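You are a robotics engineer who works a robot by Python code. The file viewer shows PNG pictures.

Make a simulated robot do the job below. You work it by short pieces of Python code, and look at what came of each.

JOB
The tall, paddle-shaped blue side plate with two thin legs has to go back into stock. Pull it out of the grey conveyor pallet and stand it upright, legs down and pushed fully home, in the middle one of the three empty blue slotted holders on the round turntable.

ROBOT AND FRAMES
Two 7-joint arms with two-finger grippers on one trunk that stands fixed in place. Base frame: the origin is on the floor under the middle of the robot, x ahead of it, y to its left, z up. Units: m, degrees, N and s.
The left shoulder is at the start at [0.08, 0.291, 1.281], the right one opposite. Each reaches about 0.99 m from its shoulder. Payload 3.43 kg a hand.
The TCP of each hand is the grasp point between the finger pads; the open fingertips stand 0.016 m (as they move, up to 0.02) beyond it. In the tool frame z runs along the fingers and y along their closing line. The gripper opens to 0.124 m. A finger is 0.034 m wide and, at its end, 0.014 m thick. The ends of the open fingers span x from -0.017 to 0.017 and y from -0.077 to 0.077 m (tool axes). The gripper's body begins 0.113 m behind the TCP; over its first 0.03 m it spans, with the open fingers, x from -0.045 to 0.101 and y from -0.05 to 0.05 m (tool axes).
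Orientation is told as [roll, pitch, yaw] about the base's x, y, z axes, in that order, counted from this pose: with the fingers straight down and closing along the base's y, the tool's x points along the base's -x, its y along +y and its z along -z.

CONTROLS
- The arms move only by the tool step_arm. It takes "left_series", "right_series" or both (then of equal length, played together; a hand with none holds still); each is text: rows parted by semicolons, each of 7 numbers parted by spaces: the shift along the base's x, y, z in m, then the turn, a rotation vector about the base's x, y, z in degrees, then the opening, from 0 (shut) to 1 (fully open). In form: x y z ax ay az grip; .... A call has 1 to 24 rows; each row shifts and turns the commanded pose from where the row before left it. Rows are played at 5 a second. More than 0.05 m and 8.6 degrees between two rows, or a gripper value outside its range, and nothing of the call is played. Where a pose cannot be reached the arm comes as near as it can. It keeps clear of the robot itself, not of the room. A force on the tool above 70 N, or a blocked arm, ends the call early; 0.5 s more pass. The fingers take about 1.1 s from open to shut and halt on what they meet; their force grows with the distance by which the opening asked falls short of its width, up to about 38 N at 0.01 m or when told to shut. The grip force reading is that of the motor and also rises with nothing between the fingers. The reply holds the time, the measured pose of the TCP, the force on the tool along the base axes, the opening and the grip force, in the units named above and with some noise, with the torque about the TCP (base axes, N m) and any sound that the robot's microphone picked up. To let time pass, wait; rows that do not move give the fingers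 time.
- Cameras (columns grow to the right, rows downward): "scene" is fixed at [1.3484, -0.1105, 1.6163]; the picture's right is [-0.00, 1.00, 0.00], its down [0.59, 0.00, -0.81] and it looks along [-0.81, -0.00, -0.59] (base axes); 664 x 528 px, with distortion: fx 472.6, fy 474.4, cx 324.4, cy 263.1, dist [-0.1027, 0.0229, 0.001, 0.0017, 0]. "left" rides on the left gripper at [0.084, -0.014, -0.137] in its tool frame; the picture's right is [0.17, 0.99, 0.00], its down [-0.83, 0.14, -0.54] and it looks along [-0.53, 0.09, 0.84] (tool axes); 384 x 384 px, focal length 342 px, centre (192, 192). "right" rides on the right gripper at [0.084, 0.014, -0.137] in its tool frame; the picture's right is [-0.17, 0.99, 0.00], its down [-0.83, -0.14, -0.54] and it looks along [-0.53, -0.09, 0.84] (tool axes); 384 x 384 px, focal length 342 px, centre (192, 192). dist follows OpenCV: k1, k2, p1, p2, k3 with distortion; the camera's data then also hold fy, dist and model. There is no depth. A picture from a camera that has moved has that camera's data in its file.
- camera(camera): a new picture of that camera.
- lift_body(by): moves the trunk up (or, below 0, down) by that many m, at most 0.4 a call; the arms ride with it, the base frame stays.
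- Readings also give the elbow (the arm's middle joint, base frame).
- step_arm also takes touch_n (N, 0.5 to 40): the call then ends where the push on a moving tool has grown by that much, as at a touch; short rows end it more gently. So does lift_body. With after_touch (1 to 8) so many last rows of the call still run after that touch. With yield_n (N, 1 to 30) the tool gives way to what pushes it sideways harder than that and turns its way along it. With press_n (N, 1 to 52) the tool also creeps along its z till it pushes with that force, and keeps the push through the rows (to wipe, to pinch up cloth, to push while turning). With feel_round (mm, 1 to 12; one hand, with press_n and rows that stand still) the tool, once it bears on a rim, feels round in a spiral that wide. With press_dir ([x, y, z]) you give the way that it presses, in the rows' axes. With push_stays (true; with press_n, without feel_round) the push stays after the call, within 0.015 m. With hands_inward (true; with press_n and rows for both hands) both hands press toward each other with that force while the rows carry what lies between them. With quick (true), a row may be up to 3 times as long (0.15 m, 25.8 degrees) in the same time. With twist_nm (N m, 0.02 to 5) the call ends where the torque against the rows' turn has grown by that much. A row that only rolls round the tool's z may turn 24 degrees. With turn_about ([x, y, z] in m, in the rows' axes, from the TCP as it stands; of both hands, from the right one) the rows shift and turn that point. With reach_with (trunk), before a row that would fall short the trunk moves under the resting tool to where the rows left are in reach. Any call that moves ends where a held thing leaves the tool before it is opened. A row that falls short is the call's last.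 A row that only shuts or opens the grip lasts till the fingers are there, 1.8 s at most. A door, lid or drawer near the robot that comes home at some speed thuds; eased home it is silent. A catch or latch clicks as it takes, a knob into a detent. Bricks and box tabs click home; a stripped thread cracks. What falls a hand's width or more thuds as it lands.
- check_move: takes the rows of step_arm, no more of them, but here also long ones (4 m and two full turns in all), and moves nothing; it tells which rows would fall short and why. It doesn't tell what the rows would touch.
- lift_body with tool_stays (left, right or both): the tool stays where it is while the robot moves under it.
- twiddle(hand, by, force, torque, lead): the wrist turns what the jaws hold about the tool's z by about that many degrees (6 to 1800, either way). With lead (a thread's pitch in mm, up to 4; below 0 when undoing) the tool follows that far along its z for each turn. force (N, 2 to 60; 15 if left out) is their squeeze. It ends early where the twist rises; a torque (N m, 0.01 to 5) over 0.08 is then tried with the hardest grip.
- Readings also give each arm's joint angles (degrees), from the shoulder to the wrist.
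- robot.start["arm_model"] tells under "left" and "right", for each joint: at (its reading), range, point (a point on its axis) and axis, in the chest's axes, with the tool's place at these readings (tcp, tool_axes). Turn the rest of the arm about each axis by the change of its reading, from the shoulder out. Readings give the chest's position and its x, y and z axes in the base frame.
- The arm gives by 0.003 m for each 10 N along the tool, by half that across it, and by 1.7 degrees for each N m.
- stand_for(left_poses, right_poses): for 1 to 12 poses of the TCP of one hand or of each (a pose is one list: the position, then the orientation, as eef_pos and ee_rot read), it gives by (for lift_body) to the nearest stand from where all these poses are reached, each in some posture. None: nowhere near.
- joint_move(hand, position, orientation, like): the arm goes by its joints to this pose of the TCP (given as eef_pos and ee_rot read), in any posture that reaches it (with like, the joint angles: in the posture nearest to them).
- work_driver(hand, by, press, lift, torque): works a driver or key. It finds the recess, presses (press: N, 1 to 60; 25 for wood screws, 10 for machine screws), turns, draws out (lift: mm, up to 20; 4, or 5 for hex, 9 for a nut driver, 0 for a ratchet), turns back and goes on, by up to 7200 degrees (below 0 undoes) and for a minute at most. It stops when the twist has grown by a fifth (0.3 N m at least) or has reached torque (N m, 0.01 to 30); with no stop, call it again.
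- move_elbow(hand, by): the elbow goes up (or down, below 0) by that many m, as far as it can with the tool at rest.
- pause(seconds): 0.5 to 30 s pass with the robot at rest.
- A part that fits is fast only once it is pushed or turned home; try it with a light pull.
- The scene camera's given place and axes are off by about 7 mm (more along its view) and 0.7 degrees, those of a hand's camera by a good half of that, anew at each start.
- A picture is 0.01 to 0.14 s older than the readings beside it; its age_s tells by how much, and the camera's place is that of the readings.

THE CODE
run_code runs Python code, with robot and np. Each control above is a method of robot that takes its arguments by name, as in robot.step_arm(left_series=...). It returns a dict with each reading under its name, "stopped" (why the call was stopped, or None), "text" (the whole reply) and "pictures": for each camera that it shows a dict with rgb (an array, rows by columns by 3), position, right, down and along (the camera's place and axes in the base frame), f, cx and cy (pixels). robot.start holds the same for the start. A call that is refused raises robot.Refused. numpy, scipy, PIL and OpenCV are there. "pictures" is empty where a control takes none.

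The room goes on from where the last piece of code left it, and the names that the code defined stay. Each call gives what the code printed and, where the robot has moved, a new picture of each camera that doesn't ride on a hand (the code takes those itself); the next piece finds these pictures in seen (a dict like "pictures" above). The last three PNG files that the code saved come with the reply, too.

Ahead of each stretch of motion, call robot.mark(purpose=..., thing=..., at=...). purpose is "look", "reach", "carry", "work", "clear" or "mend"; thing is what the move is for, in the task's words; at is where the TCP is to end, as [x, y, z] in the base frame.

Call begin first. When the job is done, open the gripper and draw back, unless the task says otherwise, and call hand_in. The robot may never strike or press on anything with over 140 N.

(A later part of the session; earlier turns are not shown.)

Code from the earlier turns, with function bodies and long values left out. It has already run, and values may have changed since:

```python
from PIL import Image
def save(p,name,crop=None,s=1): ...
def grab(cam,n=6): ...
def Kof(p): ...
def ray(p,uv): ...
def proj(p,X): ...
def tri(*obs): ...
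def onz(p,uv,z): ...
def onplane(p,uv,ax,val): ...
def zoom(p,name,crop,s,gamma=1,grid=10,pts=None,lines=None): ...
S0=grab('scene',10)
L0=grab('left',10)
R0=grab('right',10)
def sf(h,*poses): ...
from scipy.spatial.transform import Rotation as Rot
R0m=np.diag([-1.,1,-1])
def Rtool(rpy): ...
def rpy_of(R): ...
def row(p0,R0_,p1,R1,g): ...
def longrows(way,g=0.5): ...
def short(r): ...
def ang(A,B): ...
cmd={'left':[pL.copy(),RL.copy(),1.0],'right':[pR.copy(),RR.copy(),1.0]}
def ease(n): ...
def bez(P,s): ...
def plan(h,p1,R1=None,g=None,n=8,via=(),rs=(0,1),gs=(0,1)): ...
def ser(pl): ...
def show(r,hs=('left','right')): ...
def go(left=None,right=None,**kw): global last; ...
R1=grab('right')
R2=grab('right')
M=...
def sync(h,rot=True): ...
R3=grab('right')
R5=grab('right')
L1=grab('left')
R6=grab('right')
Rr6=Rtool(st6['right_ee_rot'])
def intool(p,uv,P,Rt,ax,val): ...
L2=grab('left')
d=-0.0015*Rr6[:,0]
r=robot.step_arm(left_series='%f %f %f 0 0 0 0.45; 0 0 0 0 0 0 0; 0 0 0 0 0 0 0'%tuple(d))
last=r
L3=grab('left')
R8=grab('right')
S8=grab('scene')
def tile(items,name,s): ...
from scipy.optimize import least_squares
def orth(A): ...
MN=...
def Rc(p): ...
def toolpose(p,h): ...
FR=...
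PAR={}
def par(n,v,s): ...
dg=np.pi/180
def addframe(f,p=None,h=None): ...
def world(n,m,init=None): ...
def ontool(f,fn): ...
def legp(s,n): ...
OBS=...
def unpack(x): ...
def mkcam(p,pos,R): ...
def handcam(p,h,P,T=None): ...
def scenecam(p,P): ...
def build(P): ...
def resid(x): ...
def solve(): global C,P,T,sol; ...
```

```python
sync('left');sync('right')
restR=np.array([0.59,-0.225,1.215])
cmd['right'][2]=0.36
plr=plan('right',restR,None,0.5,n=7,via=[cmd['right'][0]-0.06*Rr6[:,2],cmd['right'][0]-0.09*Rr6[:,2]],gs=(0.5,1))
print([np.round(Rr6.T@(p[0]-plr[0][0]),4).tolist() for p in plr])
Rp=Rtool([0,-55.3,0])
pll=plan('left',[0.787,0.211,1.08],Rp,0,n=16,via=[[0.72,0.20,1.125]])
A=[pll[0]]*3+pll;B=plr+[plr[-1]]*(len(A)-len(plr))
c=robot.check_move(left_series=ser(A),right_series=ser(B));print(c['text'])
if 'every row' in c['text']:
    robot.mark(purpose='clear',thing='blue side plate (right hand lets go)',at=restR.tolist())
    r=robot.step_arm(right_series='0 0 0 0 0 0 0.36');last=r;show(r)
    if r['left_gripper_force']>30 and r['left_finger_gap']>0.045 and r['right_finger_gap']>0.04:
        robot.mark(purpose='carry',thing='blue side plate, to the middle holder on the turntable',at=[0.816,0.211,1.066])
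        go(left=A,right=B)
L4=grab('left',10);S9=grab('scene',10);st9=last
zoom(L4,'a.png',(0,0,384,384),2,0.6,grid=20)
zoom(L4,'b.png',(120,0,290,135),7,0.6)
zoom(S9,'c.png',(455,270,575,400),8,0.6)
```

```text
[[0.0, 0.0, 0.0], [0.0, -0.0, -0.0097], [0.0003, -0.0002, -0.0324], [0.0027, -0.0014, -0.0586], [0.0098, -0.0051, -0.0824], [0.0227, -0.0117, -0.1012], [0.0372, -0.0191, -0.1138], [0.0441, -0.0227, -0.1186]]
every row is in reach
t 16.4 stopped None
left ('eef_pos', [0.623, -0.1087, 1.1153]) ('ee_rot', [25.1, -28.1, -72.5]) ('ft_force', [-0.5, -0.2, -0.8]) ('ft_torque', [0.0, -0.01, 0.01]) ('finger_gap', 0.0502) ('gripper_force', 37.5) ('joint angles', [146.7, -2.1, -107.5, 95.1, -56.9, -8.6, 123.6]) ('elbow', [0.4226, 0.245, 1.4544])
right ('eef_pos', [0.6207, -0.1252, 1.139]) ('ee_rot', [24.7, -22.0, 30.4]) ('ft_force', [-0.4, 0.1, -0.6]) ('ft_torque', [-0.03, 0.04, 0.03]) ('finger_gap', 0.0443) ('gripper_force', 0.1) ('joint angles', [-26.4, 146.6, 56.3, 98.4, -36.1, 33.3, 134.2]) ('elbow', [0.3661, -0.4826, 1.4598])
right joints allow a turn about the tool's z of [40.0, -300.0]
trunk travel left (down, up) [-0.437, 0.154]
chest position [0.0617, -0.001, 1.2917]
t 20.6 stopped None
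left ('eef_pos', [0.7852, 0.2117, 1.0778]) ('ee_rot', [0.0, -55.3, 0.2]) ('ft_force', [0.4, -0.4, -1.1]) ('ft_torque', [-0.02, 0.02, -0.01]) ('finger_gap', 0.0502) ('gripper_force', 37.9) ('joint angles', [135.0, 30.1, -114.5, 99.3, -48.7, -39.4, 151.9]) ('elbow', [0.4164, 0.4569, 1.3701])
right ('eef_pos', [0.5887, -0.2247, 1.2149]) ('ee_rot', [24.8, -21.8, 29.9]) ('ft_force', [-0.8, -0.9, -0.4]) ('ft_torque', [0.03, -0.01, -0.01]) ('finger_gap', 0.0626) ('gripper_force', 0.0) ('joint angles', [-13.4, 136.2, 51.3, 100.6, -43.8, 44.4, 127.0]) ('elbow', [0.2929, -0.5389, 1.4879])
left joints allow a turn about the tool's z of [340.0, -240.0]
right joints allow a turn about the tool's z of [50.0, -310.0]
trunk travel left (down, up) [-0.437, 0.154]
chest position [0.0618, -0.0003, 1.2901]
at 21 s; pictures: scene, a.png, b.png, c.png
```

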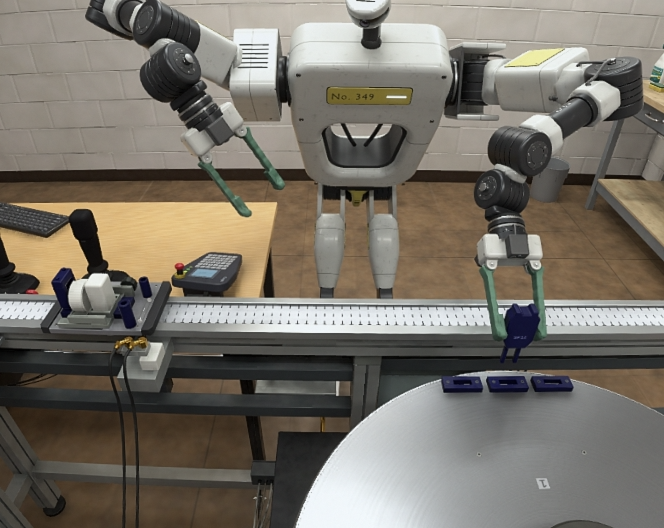

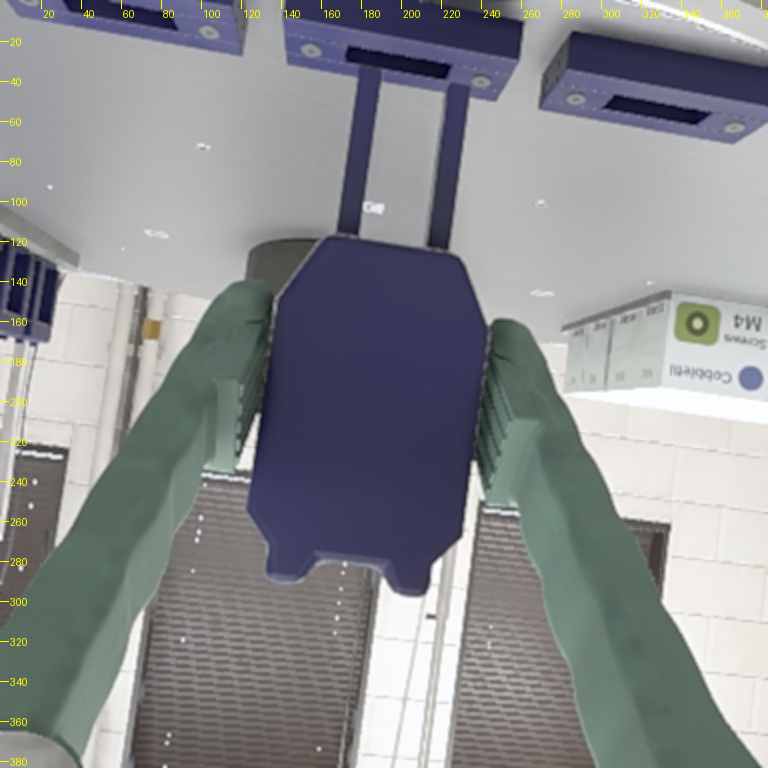

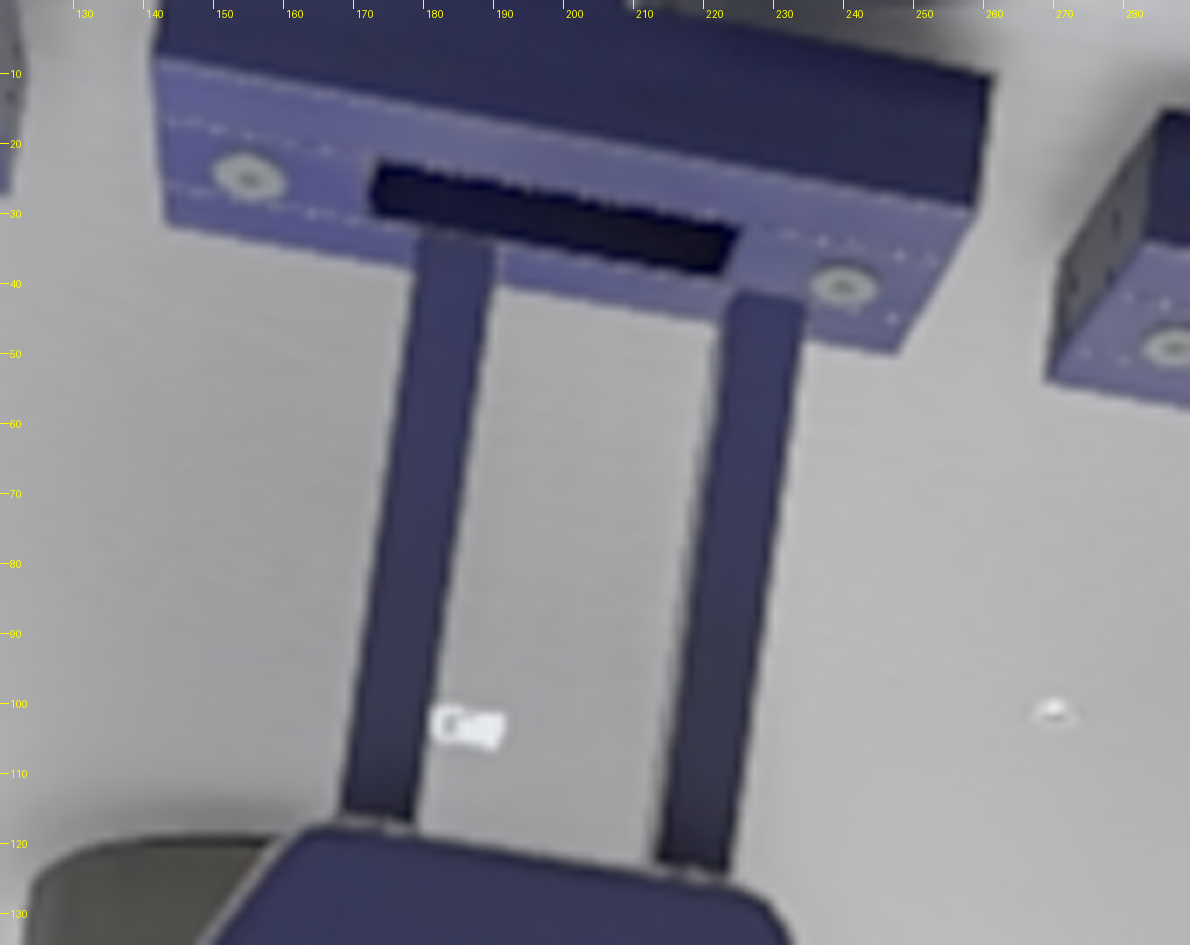

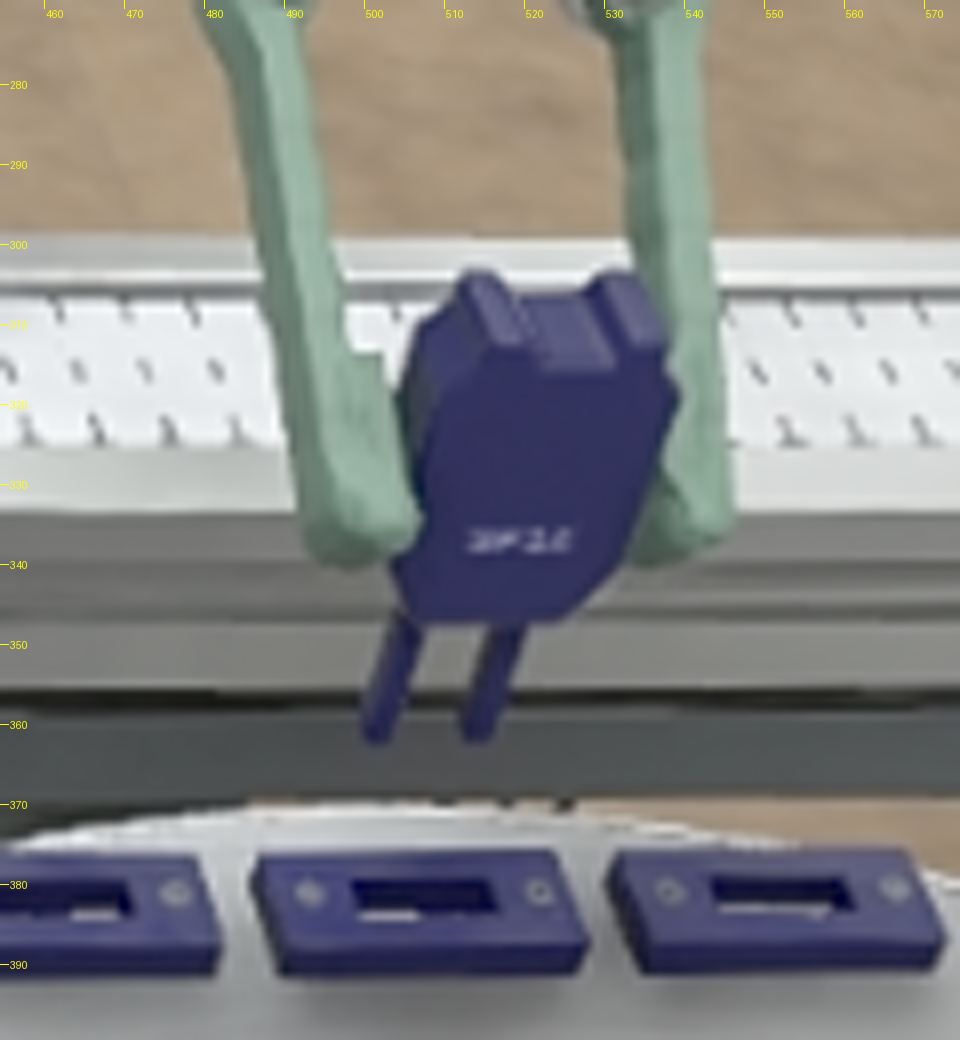

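```python
addframe('L4',L4,'left')
for n,uv in (('h1',(104,16)),('h2',(155.1,25)),('h3',(240,40.4)),('h4',(287.3,49.2)),('h5',(366.5,63.5))):
    print(n,proj(handcam(L4,'left',P),P[n]),uv)
    OBS.append(('L4',(lambda P,T,n=n:P[n]),uv,0.5))
# plate frame in the left hand: x ahead, y left, z up, origin between the leg tips
par('pl',[0.0025,0,-0.081,0,0,0],[.003,.002,.005,.7*dg,.7*dg,.7*dg])
def plate(P,T,f):
    t,R=T[f];B=R@Rp.T
    return t+B@P['pl'][:3],B@Rot.from_rotvec(P['pl'][3:]).as_matrix()
def onplate(f,fn):
    def g(P,T):
        t,R=plate(P,T,f);return t+R@np.array(fn(P))
    return g
lp=lambda s,n:(lambda P:[n*P['leg'][4],s*P['leg'][3],0])
par('root',[0.04],.005)
OBS+=[('L4',onplate('L4',lp(-1,-1)),(184.9,32.9),.5),('L4',onplate('L4',lp(1,-1)),(229.5,41.3),.5),
      ('L4',onplate('L4',lambda P:[-.003,-P['leg'][3],P['root'][0]]),(173.4,116.3),.5),('L4',onplate('L4',lambda P:[-.003,P['leg'][3],P['root'][0]]),(218.6,123.6),.5),
      ('S',onplate('L4',lp(-1,1)),(501.8,362.3),.5),('S',onplate('L4',lp(1,1)),(514.3,362.1),.5),
      ('S',onplate('L3',lp(-1,0)),(340.5,280.8),.7),('S',onplate('L3',lp(1,0)),(347,282.8),.6)]
solve()
for n in PAR:
    if n in ('S','left','right','pl','L4'): print(n,P[n][:3],P[n][3:]/dg)
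    elif n not in FR: print(n,P[n])
zt=(P['h2'][2]+P['h3'][2])/2
sc=np.array([onz(C['L4'],uv,zt) for uv in ((172.8,21.8),(226,31.8),(222.6,39),(171.8,29.8))]);print(sc,sc.mean(0))
sc2=np.array([onz(C['S'],uv,zt) for uv in ((498.2,379.3),(515.3,379.2),(517,384),(499.5,384.3))]);print(sc2,sc2.mean(0))
print('holder bottom',onplane(C['L4'],(261.5,10),0,onz(C['L4'],(259,29.5),zt)[0]),onz(C['L4'],(259,29.5),zt))
tp,Rpl=plate(P,T,'L4');print('tips',tp,Rot.from_matrix(Rpl).as_rotvec(degrees=True),'TCP',T['L4'][0],toolpose(L4,'left')[0])
print('delta',(P['h2']+P['h3'])/2-tp)
# outline check
outl=[intool(C['L4'],uv,tp,Rpl,0,-0.0115) for uv in ((163,117),(138,148),(123.5,254),(133,271),(133,288),(150,291),(159,278),(190,282),(196,294),(212,297),(215,281),(230,266),(243,163),(229,127))]
print(np.array(outl))
lines=[proj(C['S'],[tp+Rpl@(o*[s,1,1]) for o in outl+outl[:1]]) for s in (1,-1)]
zoom(S9,'c.png',(480,290,555,395),10,0.6,lines=lines)
```

```text
h1 [[108.8427  20.364 ]] (104, 16)
h2 [[158.3813  29.0318]] (155.1, 25)
h3 [[241.3579  43.7695]] (240, 40.4)
h4 [[287.3892  52.4967]] (287.3, 49.2)
h5 [[364.3314  66.8304]] (366.5, 63.5)
rms 0.5294473951735607 max 2.482800966525948
S [ 0.0072 -0.0005  0.0125] [-0.1375 -0.0479 -0.527 ]
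left [ 0.0029 -0.0045 -0.0046] [0.2131 0.113  0.0593]
right [0.0001 0.0012 0.0028] [-0.0057 -0.1721 -0.0075]
piv [-0.0123  0.0379 -0.1021]
pad [ 0.012   0.0014 -0.0186]
leg [ 0.0035 -0.0004  0.1119  0.0112  0.003 ]
tube1 [ 0.555  -0.4973  0.9857]
tube2 [ 0.6485 -0.5037  1.0001]
screw1 [ 0.5216 -0.4883  0.9422]
screw2 [ 0.6515 -0.4888  0.9436]
h0 [0.8165 0.1052 0.9806]
h1 [0.8165 0.1552 0.9808]
h2 [0.8166 0.1846 0.9806]
h3 [0.8166 0.2354 0.9804]
h4 [0.8166 0.2649 0.9804]
h5 [0.816  0.3156 0.9805]
L4 [ 0.0004  0.0006 -0.    ] [ 0.011  -0.0097 -0.0054]
pl [ 0.0025  0.0001 -0.0804] [-0.0233 -0.049   0.0618]
root [0.0418]
[[0.8097 0.1947 0.9805]
 [0.8098 0.2255 0.9805]
 [0.8185 0.2252 0.9805]
 [0.8187 0.1945 0.9805]] [0.8142 0.21   0.9805]
[[0.8127 0.1945 0.9805]
 [0.8127 0.2246 0.9805]
 [0.8232 0.2244 0.9805]
 [0.8235 0.1938 0.9805]] [0.818  0.2093 0.9805]
holder bottom [0.8011 0.2425 0.9693] [0.8011 0.2425 0.9805]
tips [0.7875 0.2134 0.9986] [0.0658 0.0435 0.2564] TCP [0.7851 0.2131 1.079 ] [0.7847 0.2125 1.079 ]
delta [ 0.0291 -0.0033 -0.0182]
[[-0.0115 -0.0159  0.0451]
 [-0.0115 -0.0252  0.061 ]
 [-0.0115 -0.0248  0.1093]
 [-0.0115 -0.0196  0.1163]
 [-0.0115 -0.0185  0.1238]
 [-0.0115 -0.0108  0.1243]
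 [-0.0115 -0.0076  0.1181]
 [-0.0115  0.0067  0.1183]
 [-0.0115  0.0101  0.1233]
 [-0.0115  0.0177  0.1239]
 [-0.0115  0.0181  0.1165]
 [-0.0115  0.0241  0.1089]
 [-0.0115  0.024   0.0606]
 [-0.0115  0.0151  0.0449]]
at 21 s; pictures: c.png
```

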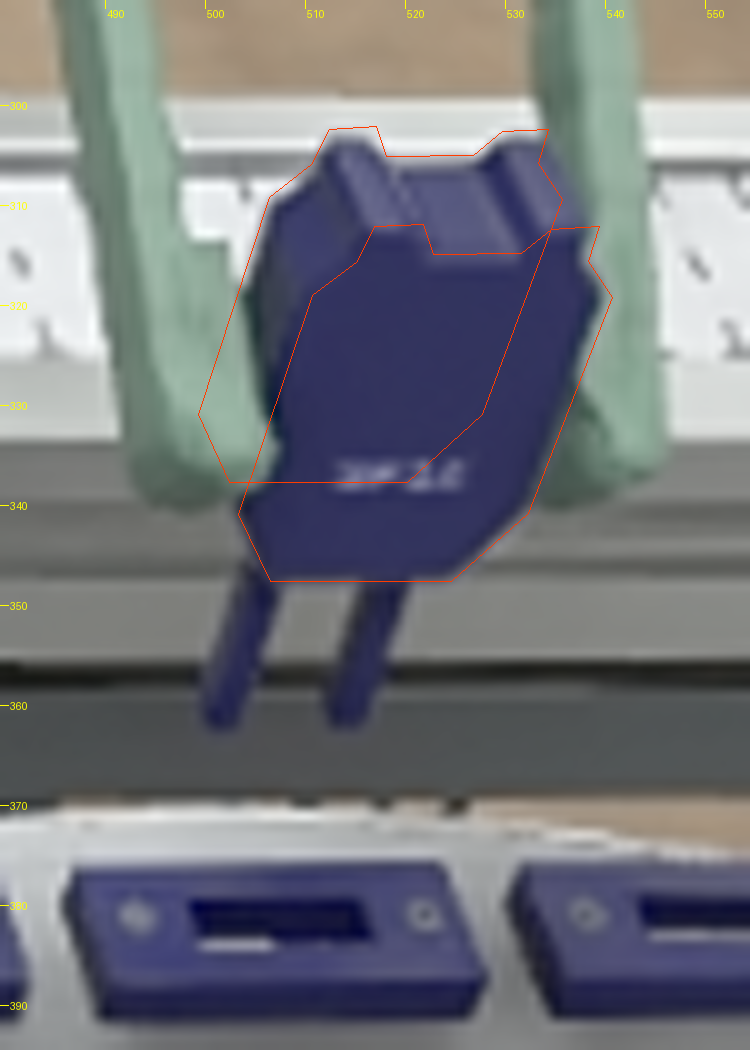

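```python
sync('left');p0=cmd['left'][0].copy()
go(left=plan('left',p0+[0.0288,-0.0033,-0.014],Rot.from_rotvec([0,0,-0.25*dg]).as_matrix()@cmd['left'][1],0,n=5,via=[p0+[0.025,-0.003,-0.003]]))
L5=grab('left',10);S10=grab('scene',10);st10=last
T['L5']=toolpose(L5,'left');tp,Rpl=plate(P,T,'L5');print(tp,Rot.from_matrix(Rpl).as_rotvec(degrees=True))
zoom(L5,'b.png',(120,0,290,90),7,0.6,pts=proj(handcam(L5,'left',P),[P['h2'],P['h3']]))
zoom(S10,'c.png',(480,355,535,397),18,0.6,pts=proj(C['S'],[tp+Rpl@np.array([.003,s*P['leg'][3],0]) for s in (-1,1)]))
```

```text
t 22.0 stopped None
left ('eef_pos', [0.8156, 0.2077, 1.0666]) ('ee_rot', [0.2, -55.2, -0.2]) ('ft_force', [0.0, -0.5, -0.4]) ('ft_torque', [0.0, -0.02, 0.04]) ('finger_gap', 0.0502) ('gripper_force', 37.9) ('joint angles', [133.3, 27.9, -115.6, 92.7, -43.8, -36.8, 147.1]) ('elbow', [0.426, 0.4481, 1.3542])
left joints allow a turn about the tool's z of [340.0, -220.0]
trunk travel left (down, up) [-0.437, 0.154]
chest position [0.0617, -0.0008, 1.2896]
[0.8166 0.208  0.9848] [ 0.0346  0.1105 -0.0999]
at 22 s; pictures: scene, b.png, c.png
```

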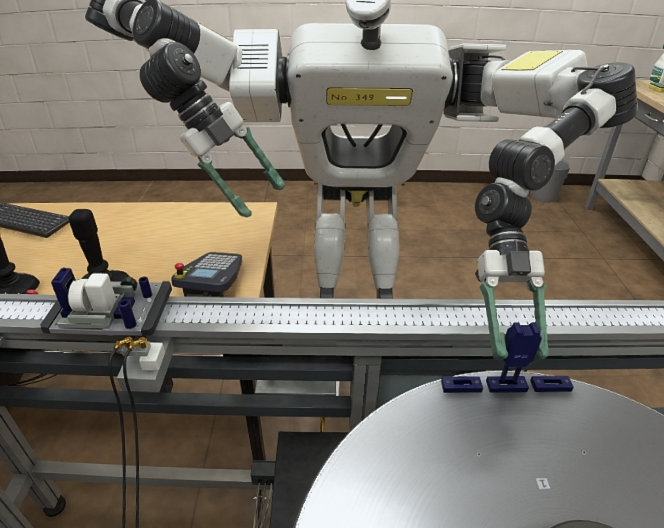

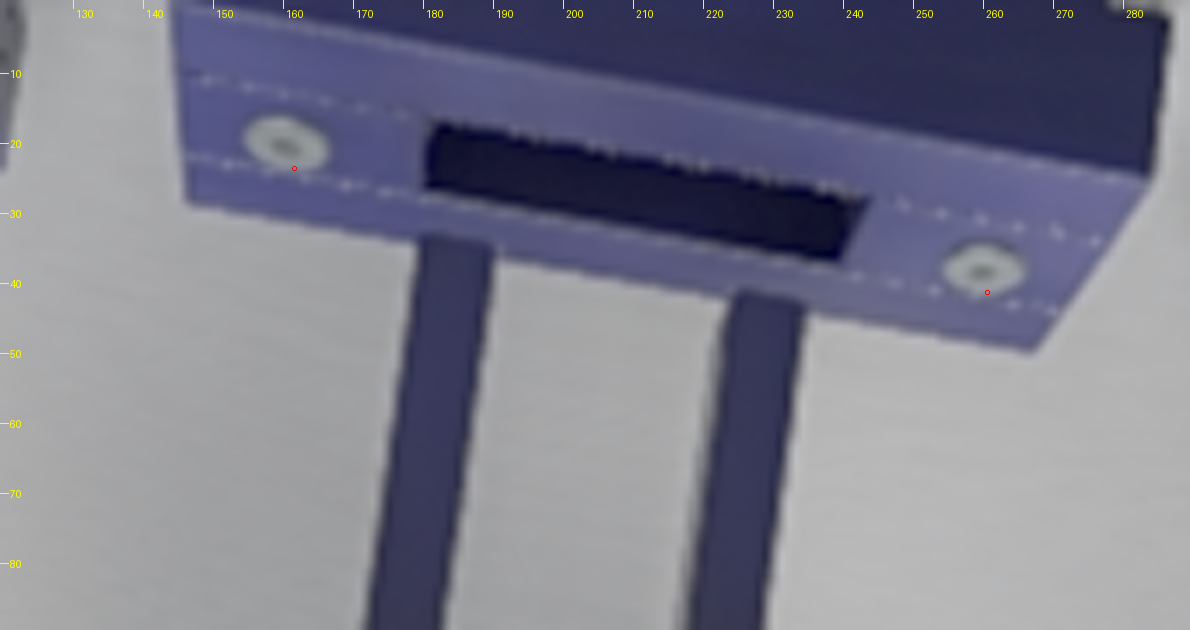

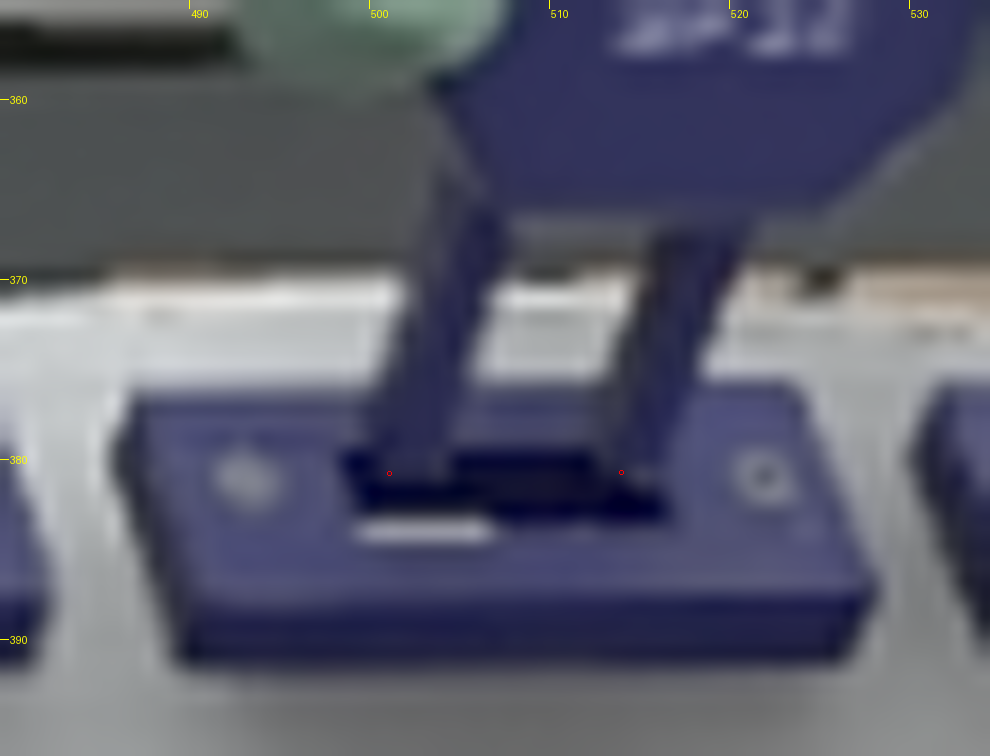

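```python
addframe('L5',L5,'left')
OBS+=[('L5',(lambda P,T:P['h2']),(160.3,20.3),.5),('L5',(lambda P,T:P['h3']),(260,38.3),.5),
      ('S',onplate('L5',lp(-1,1)),(502.2,381.2),.5),('S',onplate('L5',lp(1,1)),(514.8,381.1),.5),
      ('L5',onplate('L5',lp(-1,-1)),(184.9,33.1),.5),('L5',onplate('L5',lp(1,-1)),(229.5,41.3),.5)]
par('slot',[0.816,0.21,0.9805,0.0048,0.0153],.01)
sl=lambda a,b:(lambda P,T:P['slot'][:3]+[a*P['slot'][3],b*P['slot'][4],0])
for c,uvs in (('L4',((172.8,21.8),(226,31.8),(222.6,39),(171.8,29.8))),('L5',((180.5,16.3),(243.8,27.6),(239.5,37.2),(180,26.3))),('S',((498.2,379.3),(515.3,379.2),(517,383.7),(499.5,384.1)))):
    for (a,b),uv in zip(((-1,-1),(-1,1),(1,1),(1,-1)),uvs): OBS.append((c,sl(a,b),uv,.5))
solve()
tp,Rpl=plate(P,T,'L5');print(P['slot'],tp,Rot.from_matrix(Rpl).as_rotvec(degrees=True),'delta',P['slot'][:3]-tp,P['h2'],P['h3'],P['L5'])
```

```text
rms 0.5081444966570915 max 2.565384975695603
[0.8162 0.2098 0.9789 0.0047 0.0156] [0.8174 0.2085 0.9853] [ 0.0754  0.0842 -0.1067] delta [-0.0013  0.0013 -0.0064] [0.8161 0.1844 0.9802] [0.8161 0.2352 0.9801] [ 0.0006  0.0004  0.0004  0.0003 -0.0003 -0.0001]
at 22 s; pictures: none, as the robot has not moved
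```

```python
robot.mark(purpose='work',thing='blue side plate, pushed home in the middle holder',at=[0.8146,0.209,1.048])
rows=['-0.001 0.0013 -0.002 0 0 0 0']+['0 0 -0.002 0 0 0 0']*15
r=robot.step_arm(left_series=';'.join(rows),touch_n=6);last=r;show(r,['left']);print(r['text'])
L6=grab('left',6);S11=grab('scene',6);st11=last
print(toolpose(L6,'left')[0]-toolpose(L5,'left')[0])
zoom(L6,'b.png',(120,0,290,135),7,0.6)
zoom(S11,'c.png',(480,355,535,397),18,0.6)
```

```text
t 24.9 stopped stopped in row 12 (left hand): the force on the tool changed by as much as was asked; the commanded pose now lies on the row's line, as far along as the tool got
left ('eef_pos', [0.8147, 0.2105, 1.0482]) ('ee_rot', [0.2, -55.2, -0.2]) ('ft_force', [0.3, 1.1, 0.7]) ('ft_torque', [-0.01, -0.02, 0.01]) ('finger_gap', 0.0502) ('gripper_force', 37.4) ('joint angles', [131.2, 28.3, -115.7, 92.4, -41.9, -38.2, 145.6]) ('elbow', [0.4315, 0.4493, 1.3461])
left joints allow a turn about the tool's z of [340.0, -220.0]
trunk travel left (down, up) [-0.437, 0.154]
chest position [0.0617, -0.0007, 1.2895]
stopped in row 12 (left hand) the force on the tool changed by as much as was asked; the commanded pose now lies on the row's line, as far along as the tool got
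t: 24.9
left_eef_pos: [0.8147, 0.2105, 1.0482]
left_ee_rot: [0.2, -55.2, -0.2]
left_ft_force: [0.3, 1.1, 0.7]
left_ft_torque: [-0.01, -0.02, 0.01]
left_finger_gap: 0.0502
left_gripper_force: 37.4
left_joint angles: [131.2, 28.3, -115.7, 92.4, -41.9, -38.2, 145.6]
left_elbow: [0.4315, 0.4493, 1.3461]
right_eef_pos: [0.5885, -0.2247, 1.2149]
right_ee_rot: [24.8, -21.8, 29.9]
right_ft_force: [0.2, 0.0, 0.1]
right_ft_torque: [-0.02, 0.01, -0.03]
right_finger_gap: 0.0626
right_gripper_force: 0.0
right_joint angles: [-13.1, 136.2, 51.4, 100.5, -43.9, 44.5, 127.0]
right_elbow: [0.2927, -0.5392, 1.4844]
left joints allow a turn about the tool's z of: [340.0, -220.0]
trunk travel left (down, up): [-0.437, 0.154]
chest position: [0.0617, -0.0007, 1.2895]
chest axes: [[0.8784, 0.0, -0.4778], [0.0, 1.0, 0.0], [0.4778, 0.0, 0.8784]]
stopped in row 12 (left hand): the force on the tool changed by as much as was asked; the commanded pose now lies on the row's line, as far along as the tool got
[-0.001   0.0015 -0.0176]
at 25 s; pictures: scene, b.png, c.png
```

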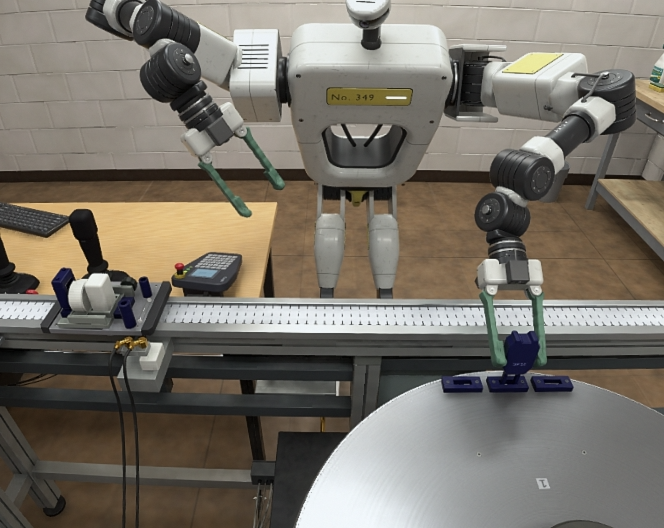

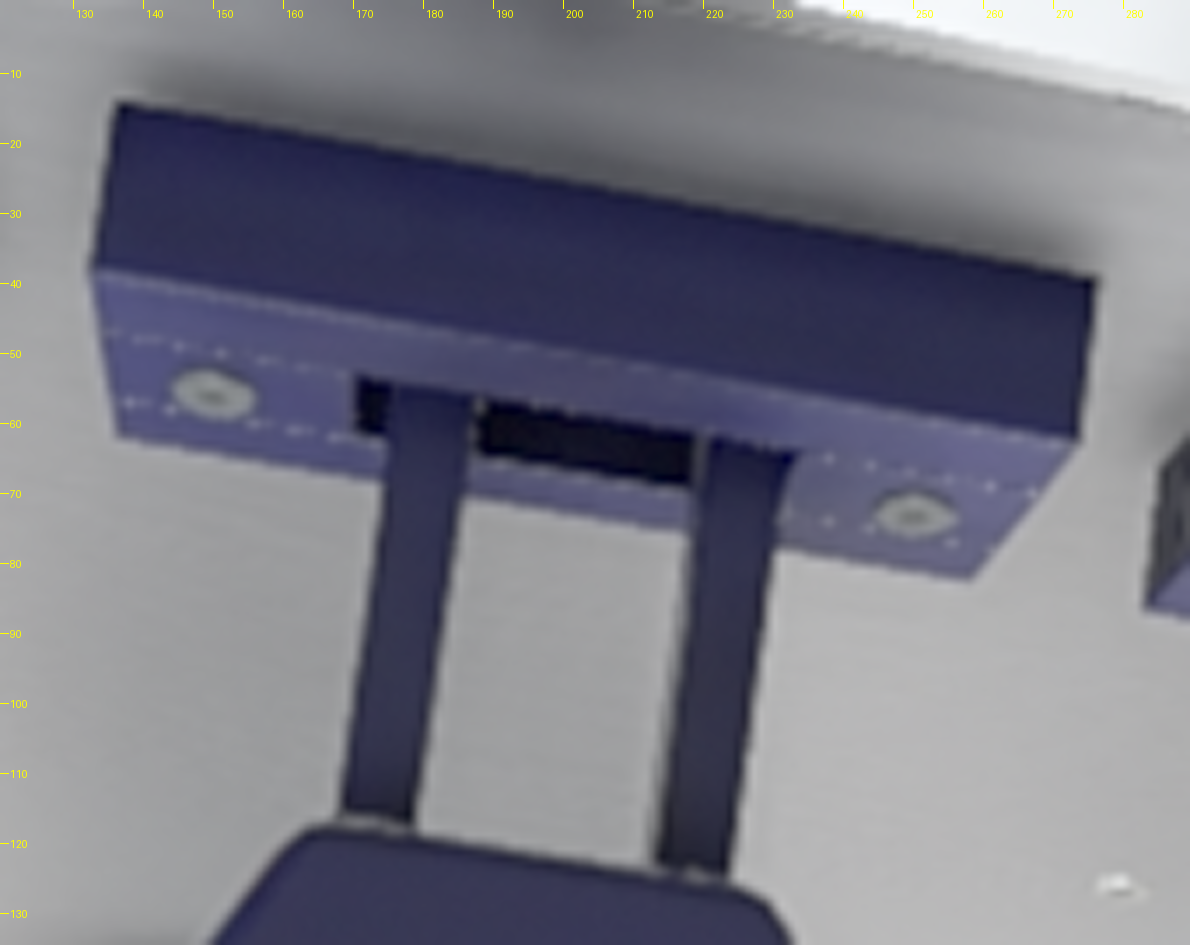

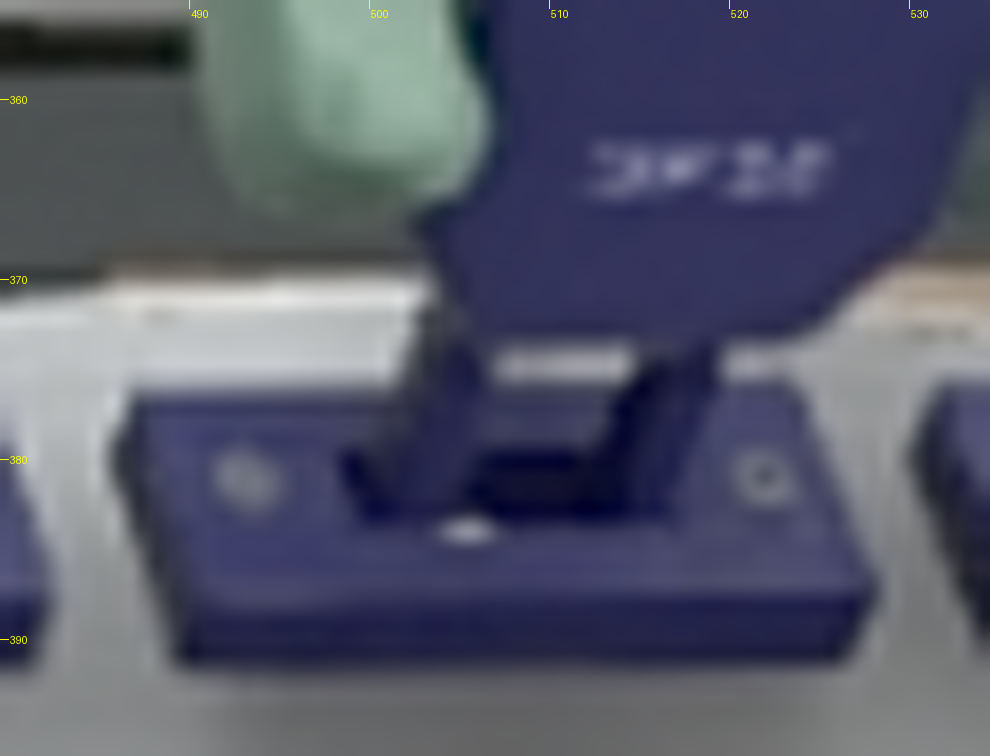

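```python
r=robot.step_arm(left_series=';'.join(['0 0 -0.0015 0 0 0 0']*7),touch_n=14);last=r;show(r,['left'])
L7=grab('left',8);S12=grab('scene',8);st12=last
print(toolpose(L7,'left')[0]-toolpose(L6,'left')[0], rpy_of(toolpose(L7,'left')[1]))
zoom(L7,'b.png',(120,0,290,135),7,0.6)
T['L7']=toolpose(L7,'left');tp,Rpl=plate(P,T,'L7')
zoom(S12,'c.png',(480,315,555,400),12,0.6,lines=[proj(C['S'],[tp+Rpl@(o*[s,1,0.992]) for o in outl+outl[:1]]) for s in (1,-1)])
```

```text
t 26.8 stopped stopped in row 7 (left hand): the force on the tool changed by as much as was asked; the commanded pose now lies on the row's line, as far along as the tool got
left ('eef_pos', [0.8148, 0.2093, 1.0478]) ('ee_rot', [0.0, -55.4, -0.1]) ('ft_force', [-0.2, -0.6, 1.7]) ('ft_torque', [0.0, -0.06, -0.05]) ('finger_gap', 0.0502) ('gripper_force', 37.8) ('joint angles', [130.8, 28.4, -115.1, 92.5, -42.1, -38.7, 145.5]) ('elbow', [0.4271, 0.4454, 1.3416])
left joints allow a turn about the tool's z of [340.0, -220.0]
trunk travel left (down, up) [-0.437, 0.154]
chest position [0.0611, 0.0006, 1.29]
stopped in row 7 (left hand) the force on the tool changed by as much as was asked; the commanded pose now lies on the row's line, as far along as the tool got
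[-0.001  -0.0004  0.0006] [ -0.0791 -55.2681  -0.0372]
at 27 s; pictures: scene, b.png, c.png
```

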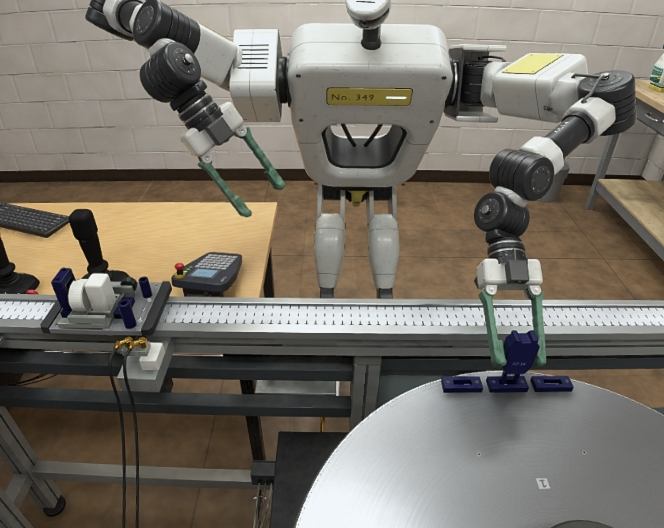

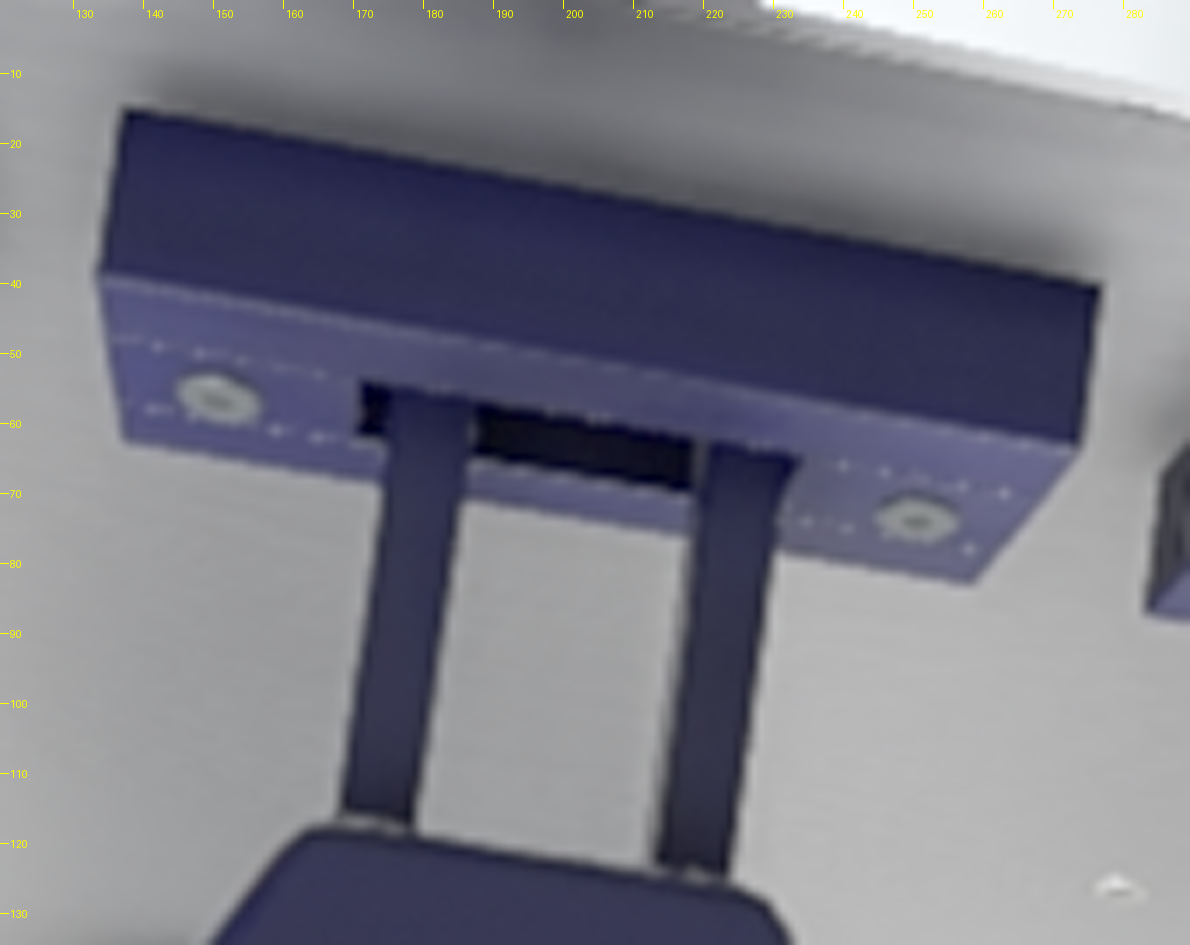

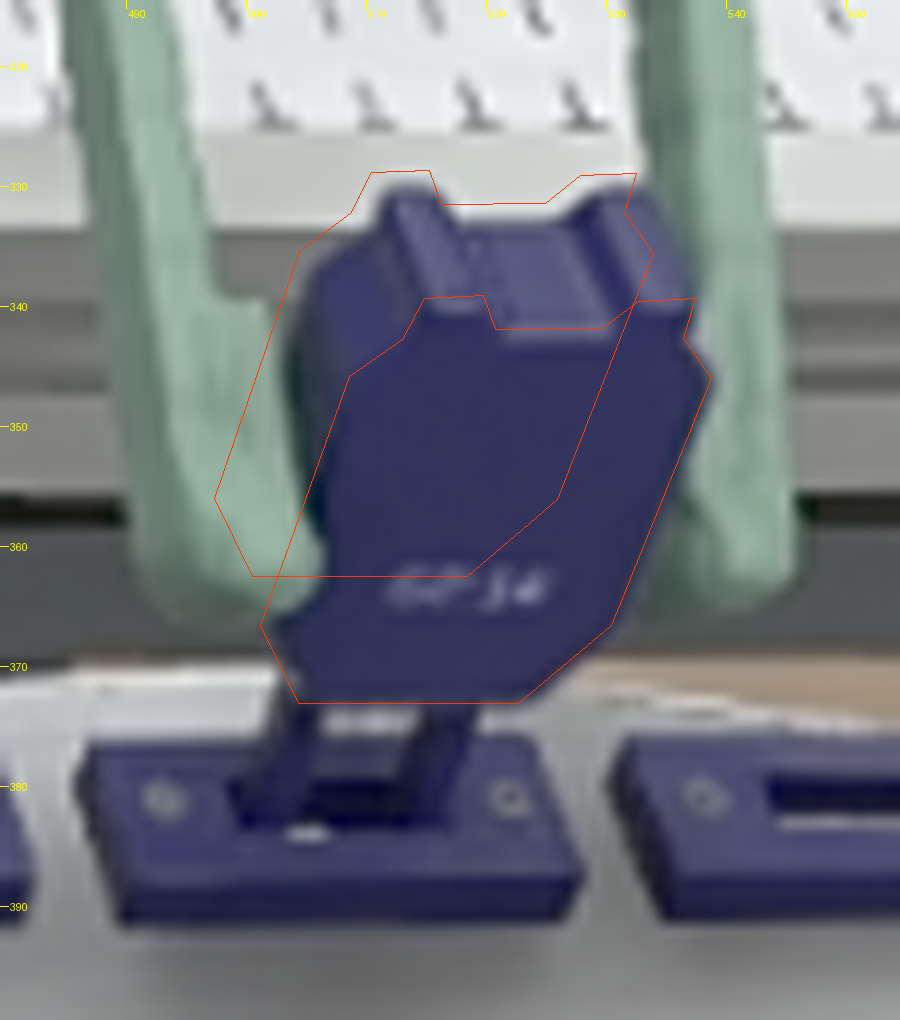

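```python
robot.mark(purpose='clear',thing='blue side plate',at=[0.715,0.21,1.135])
r=robot.step_arm(left_series='0 0 0 0 0 0 0.39; 0 0 0 0 0 0 0.44; 0 0 0 0 0 0 0.62');last=r;show(r,['left'])
L8=grab('left',8);S13=grab('scene',8)
zoom(L8,'b.png',(0,0,384,384),2.5,0.6,grid=20)
zoom(S13,'c.png',(480,315,555,400),12,0.6,lines=[proj(C['S'],[tp+Rpl@(o*[s,1,0.992]) for o in outl+outl[:1]]) for s in (1,-1)])
```

```text
t 27.9 stopped None
left ('eef_pos', [0.8133, 0.2105, 1.0463]) ('ee_rot', [0.0, -55.4, -0.1]) ('ft_force', [0.1, -0.9, -0.4]) ('ft_torque', [0.01, 0.0, 0.0]) ('finger_gap', 0.0766) ('gripper_force', 0.0) ('joint angles', [130.7, 28.5, -115.1, 92.6, -42.1, -38.8, 145.5]) ('elbow', [0.4266, 0.4488, 1.3423])
left joints allow a turn about the tool's z of [340.0, -220.0]
trunk travel left (down, up) [-0.437, 0.154]
chest position [0.0613, 0.0008, 1.2916]
at 28 s; pictures: scene, b.png, c.png
```

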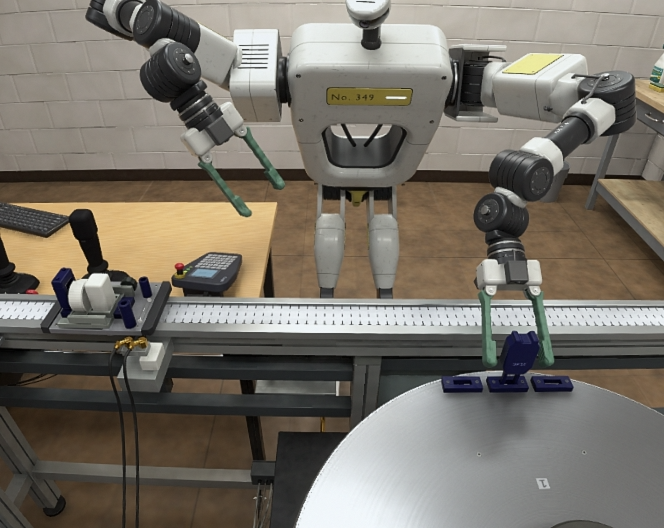

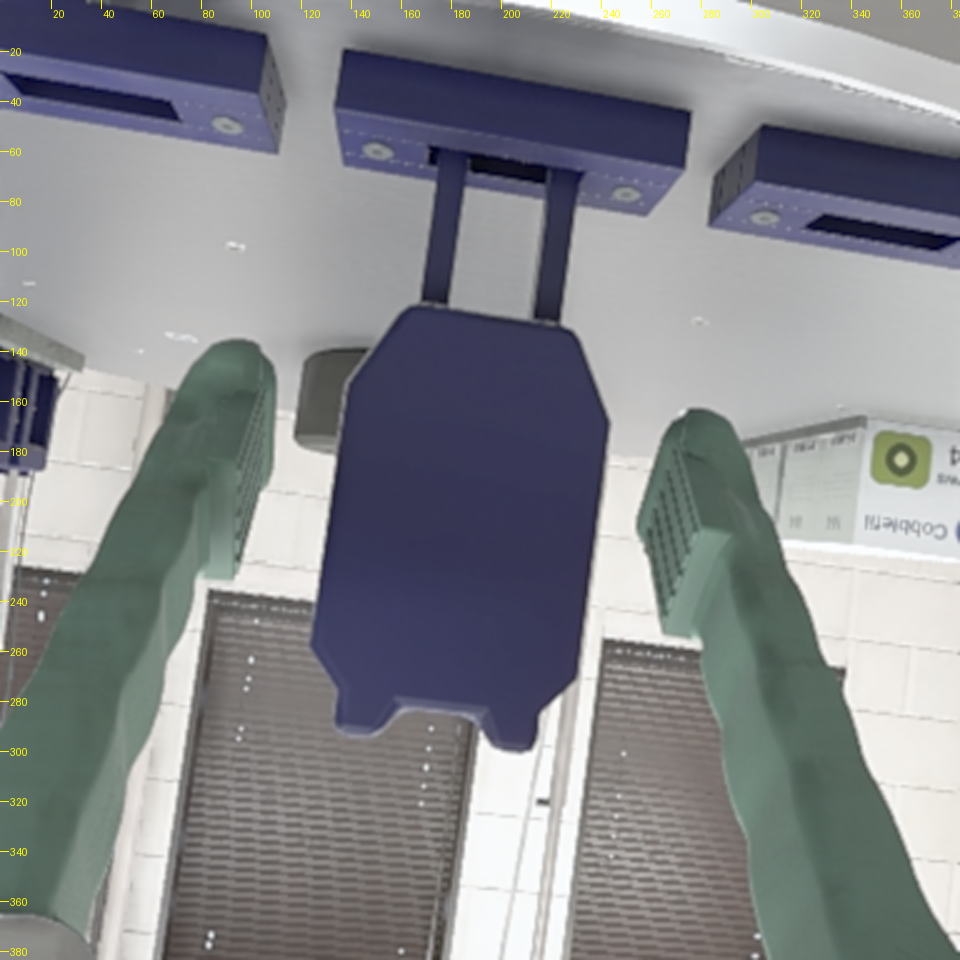

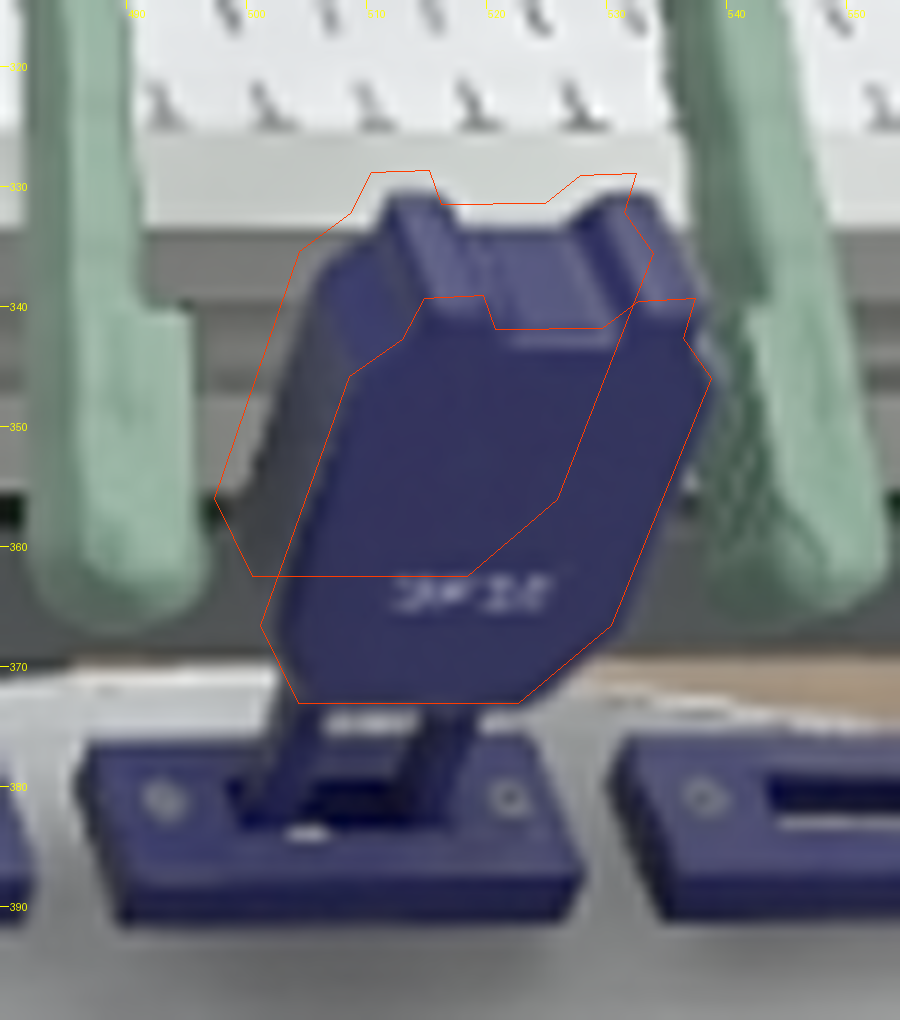

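```python
sync('left');cmd['left'][2]=0.62
go(left=plan('left',[0.715,0.21,1.135],None,0.9,n=6))
L9=grab('left',6);S14=grab('scene',8)
tile([(S0,(35,250,175,345)),(S14,(35,250,175,345))],'a.png',6)
zoom(S14,'c.png',(480,315,555,400),12,0.6,lines=[proj(C['S'],[tp+Rpl@(o*[s,1,0.992]) for o in outl+outl[:1]]) for s in (1,-1)])
```

```text
t 29.8 stopped None
left ('eef_pos', [0.7156, 0.2083, 1.1345]) ('ee_rot', [0.1, -55.1, -0.3]) ('ft_force', [-0.7, 0.4, -0.1]) ('ft_torque', [-0.02, -0.01, 0.0]) ('finger_gap', 0.1116) ('gripper_force', 0.0) ('joint angles', [141.9, 32.8, -109.5, 114.0, -65.1, -39.0, 166.8]) ('elbow', [0.3974, 0.4763, 1.4043])
left joints allow a turn about the tool's z of [350.0, -10.0]
trunk travel left (down, up) [-0.437, 0.154]
chest position [0.0612, 0.001, 1.292]
at 30 s; pictures: scene, a.png, c.png
```

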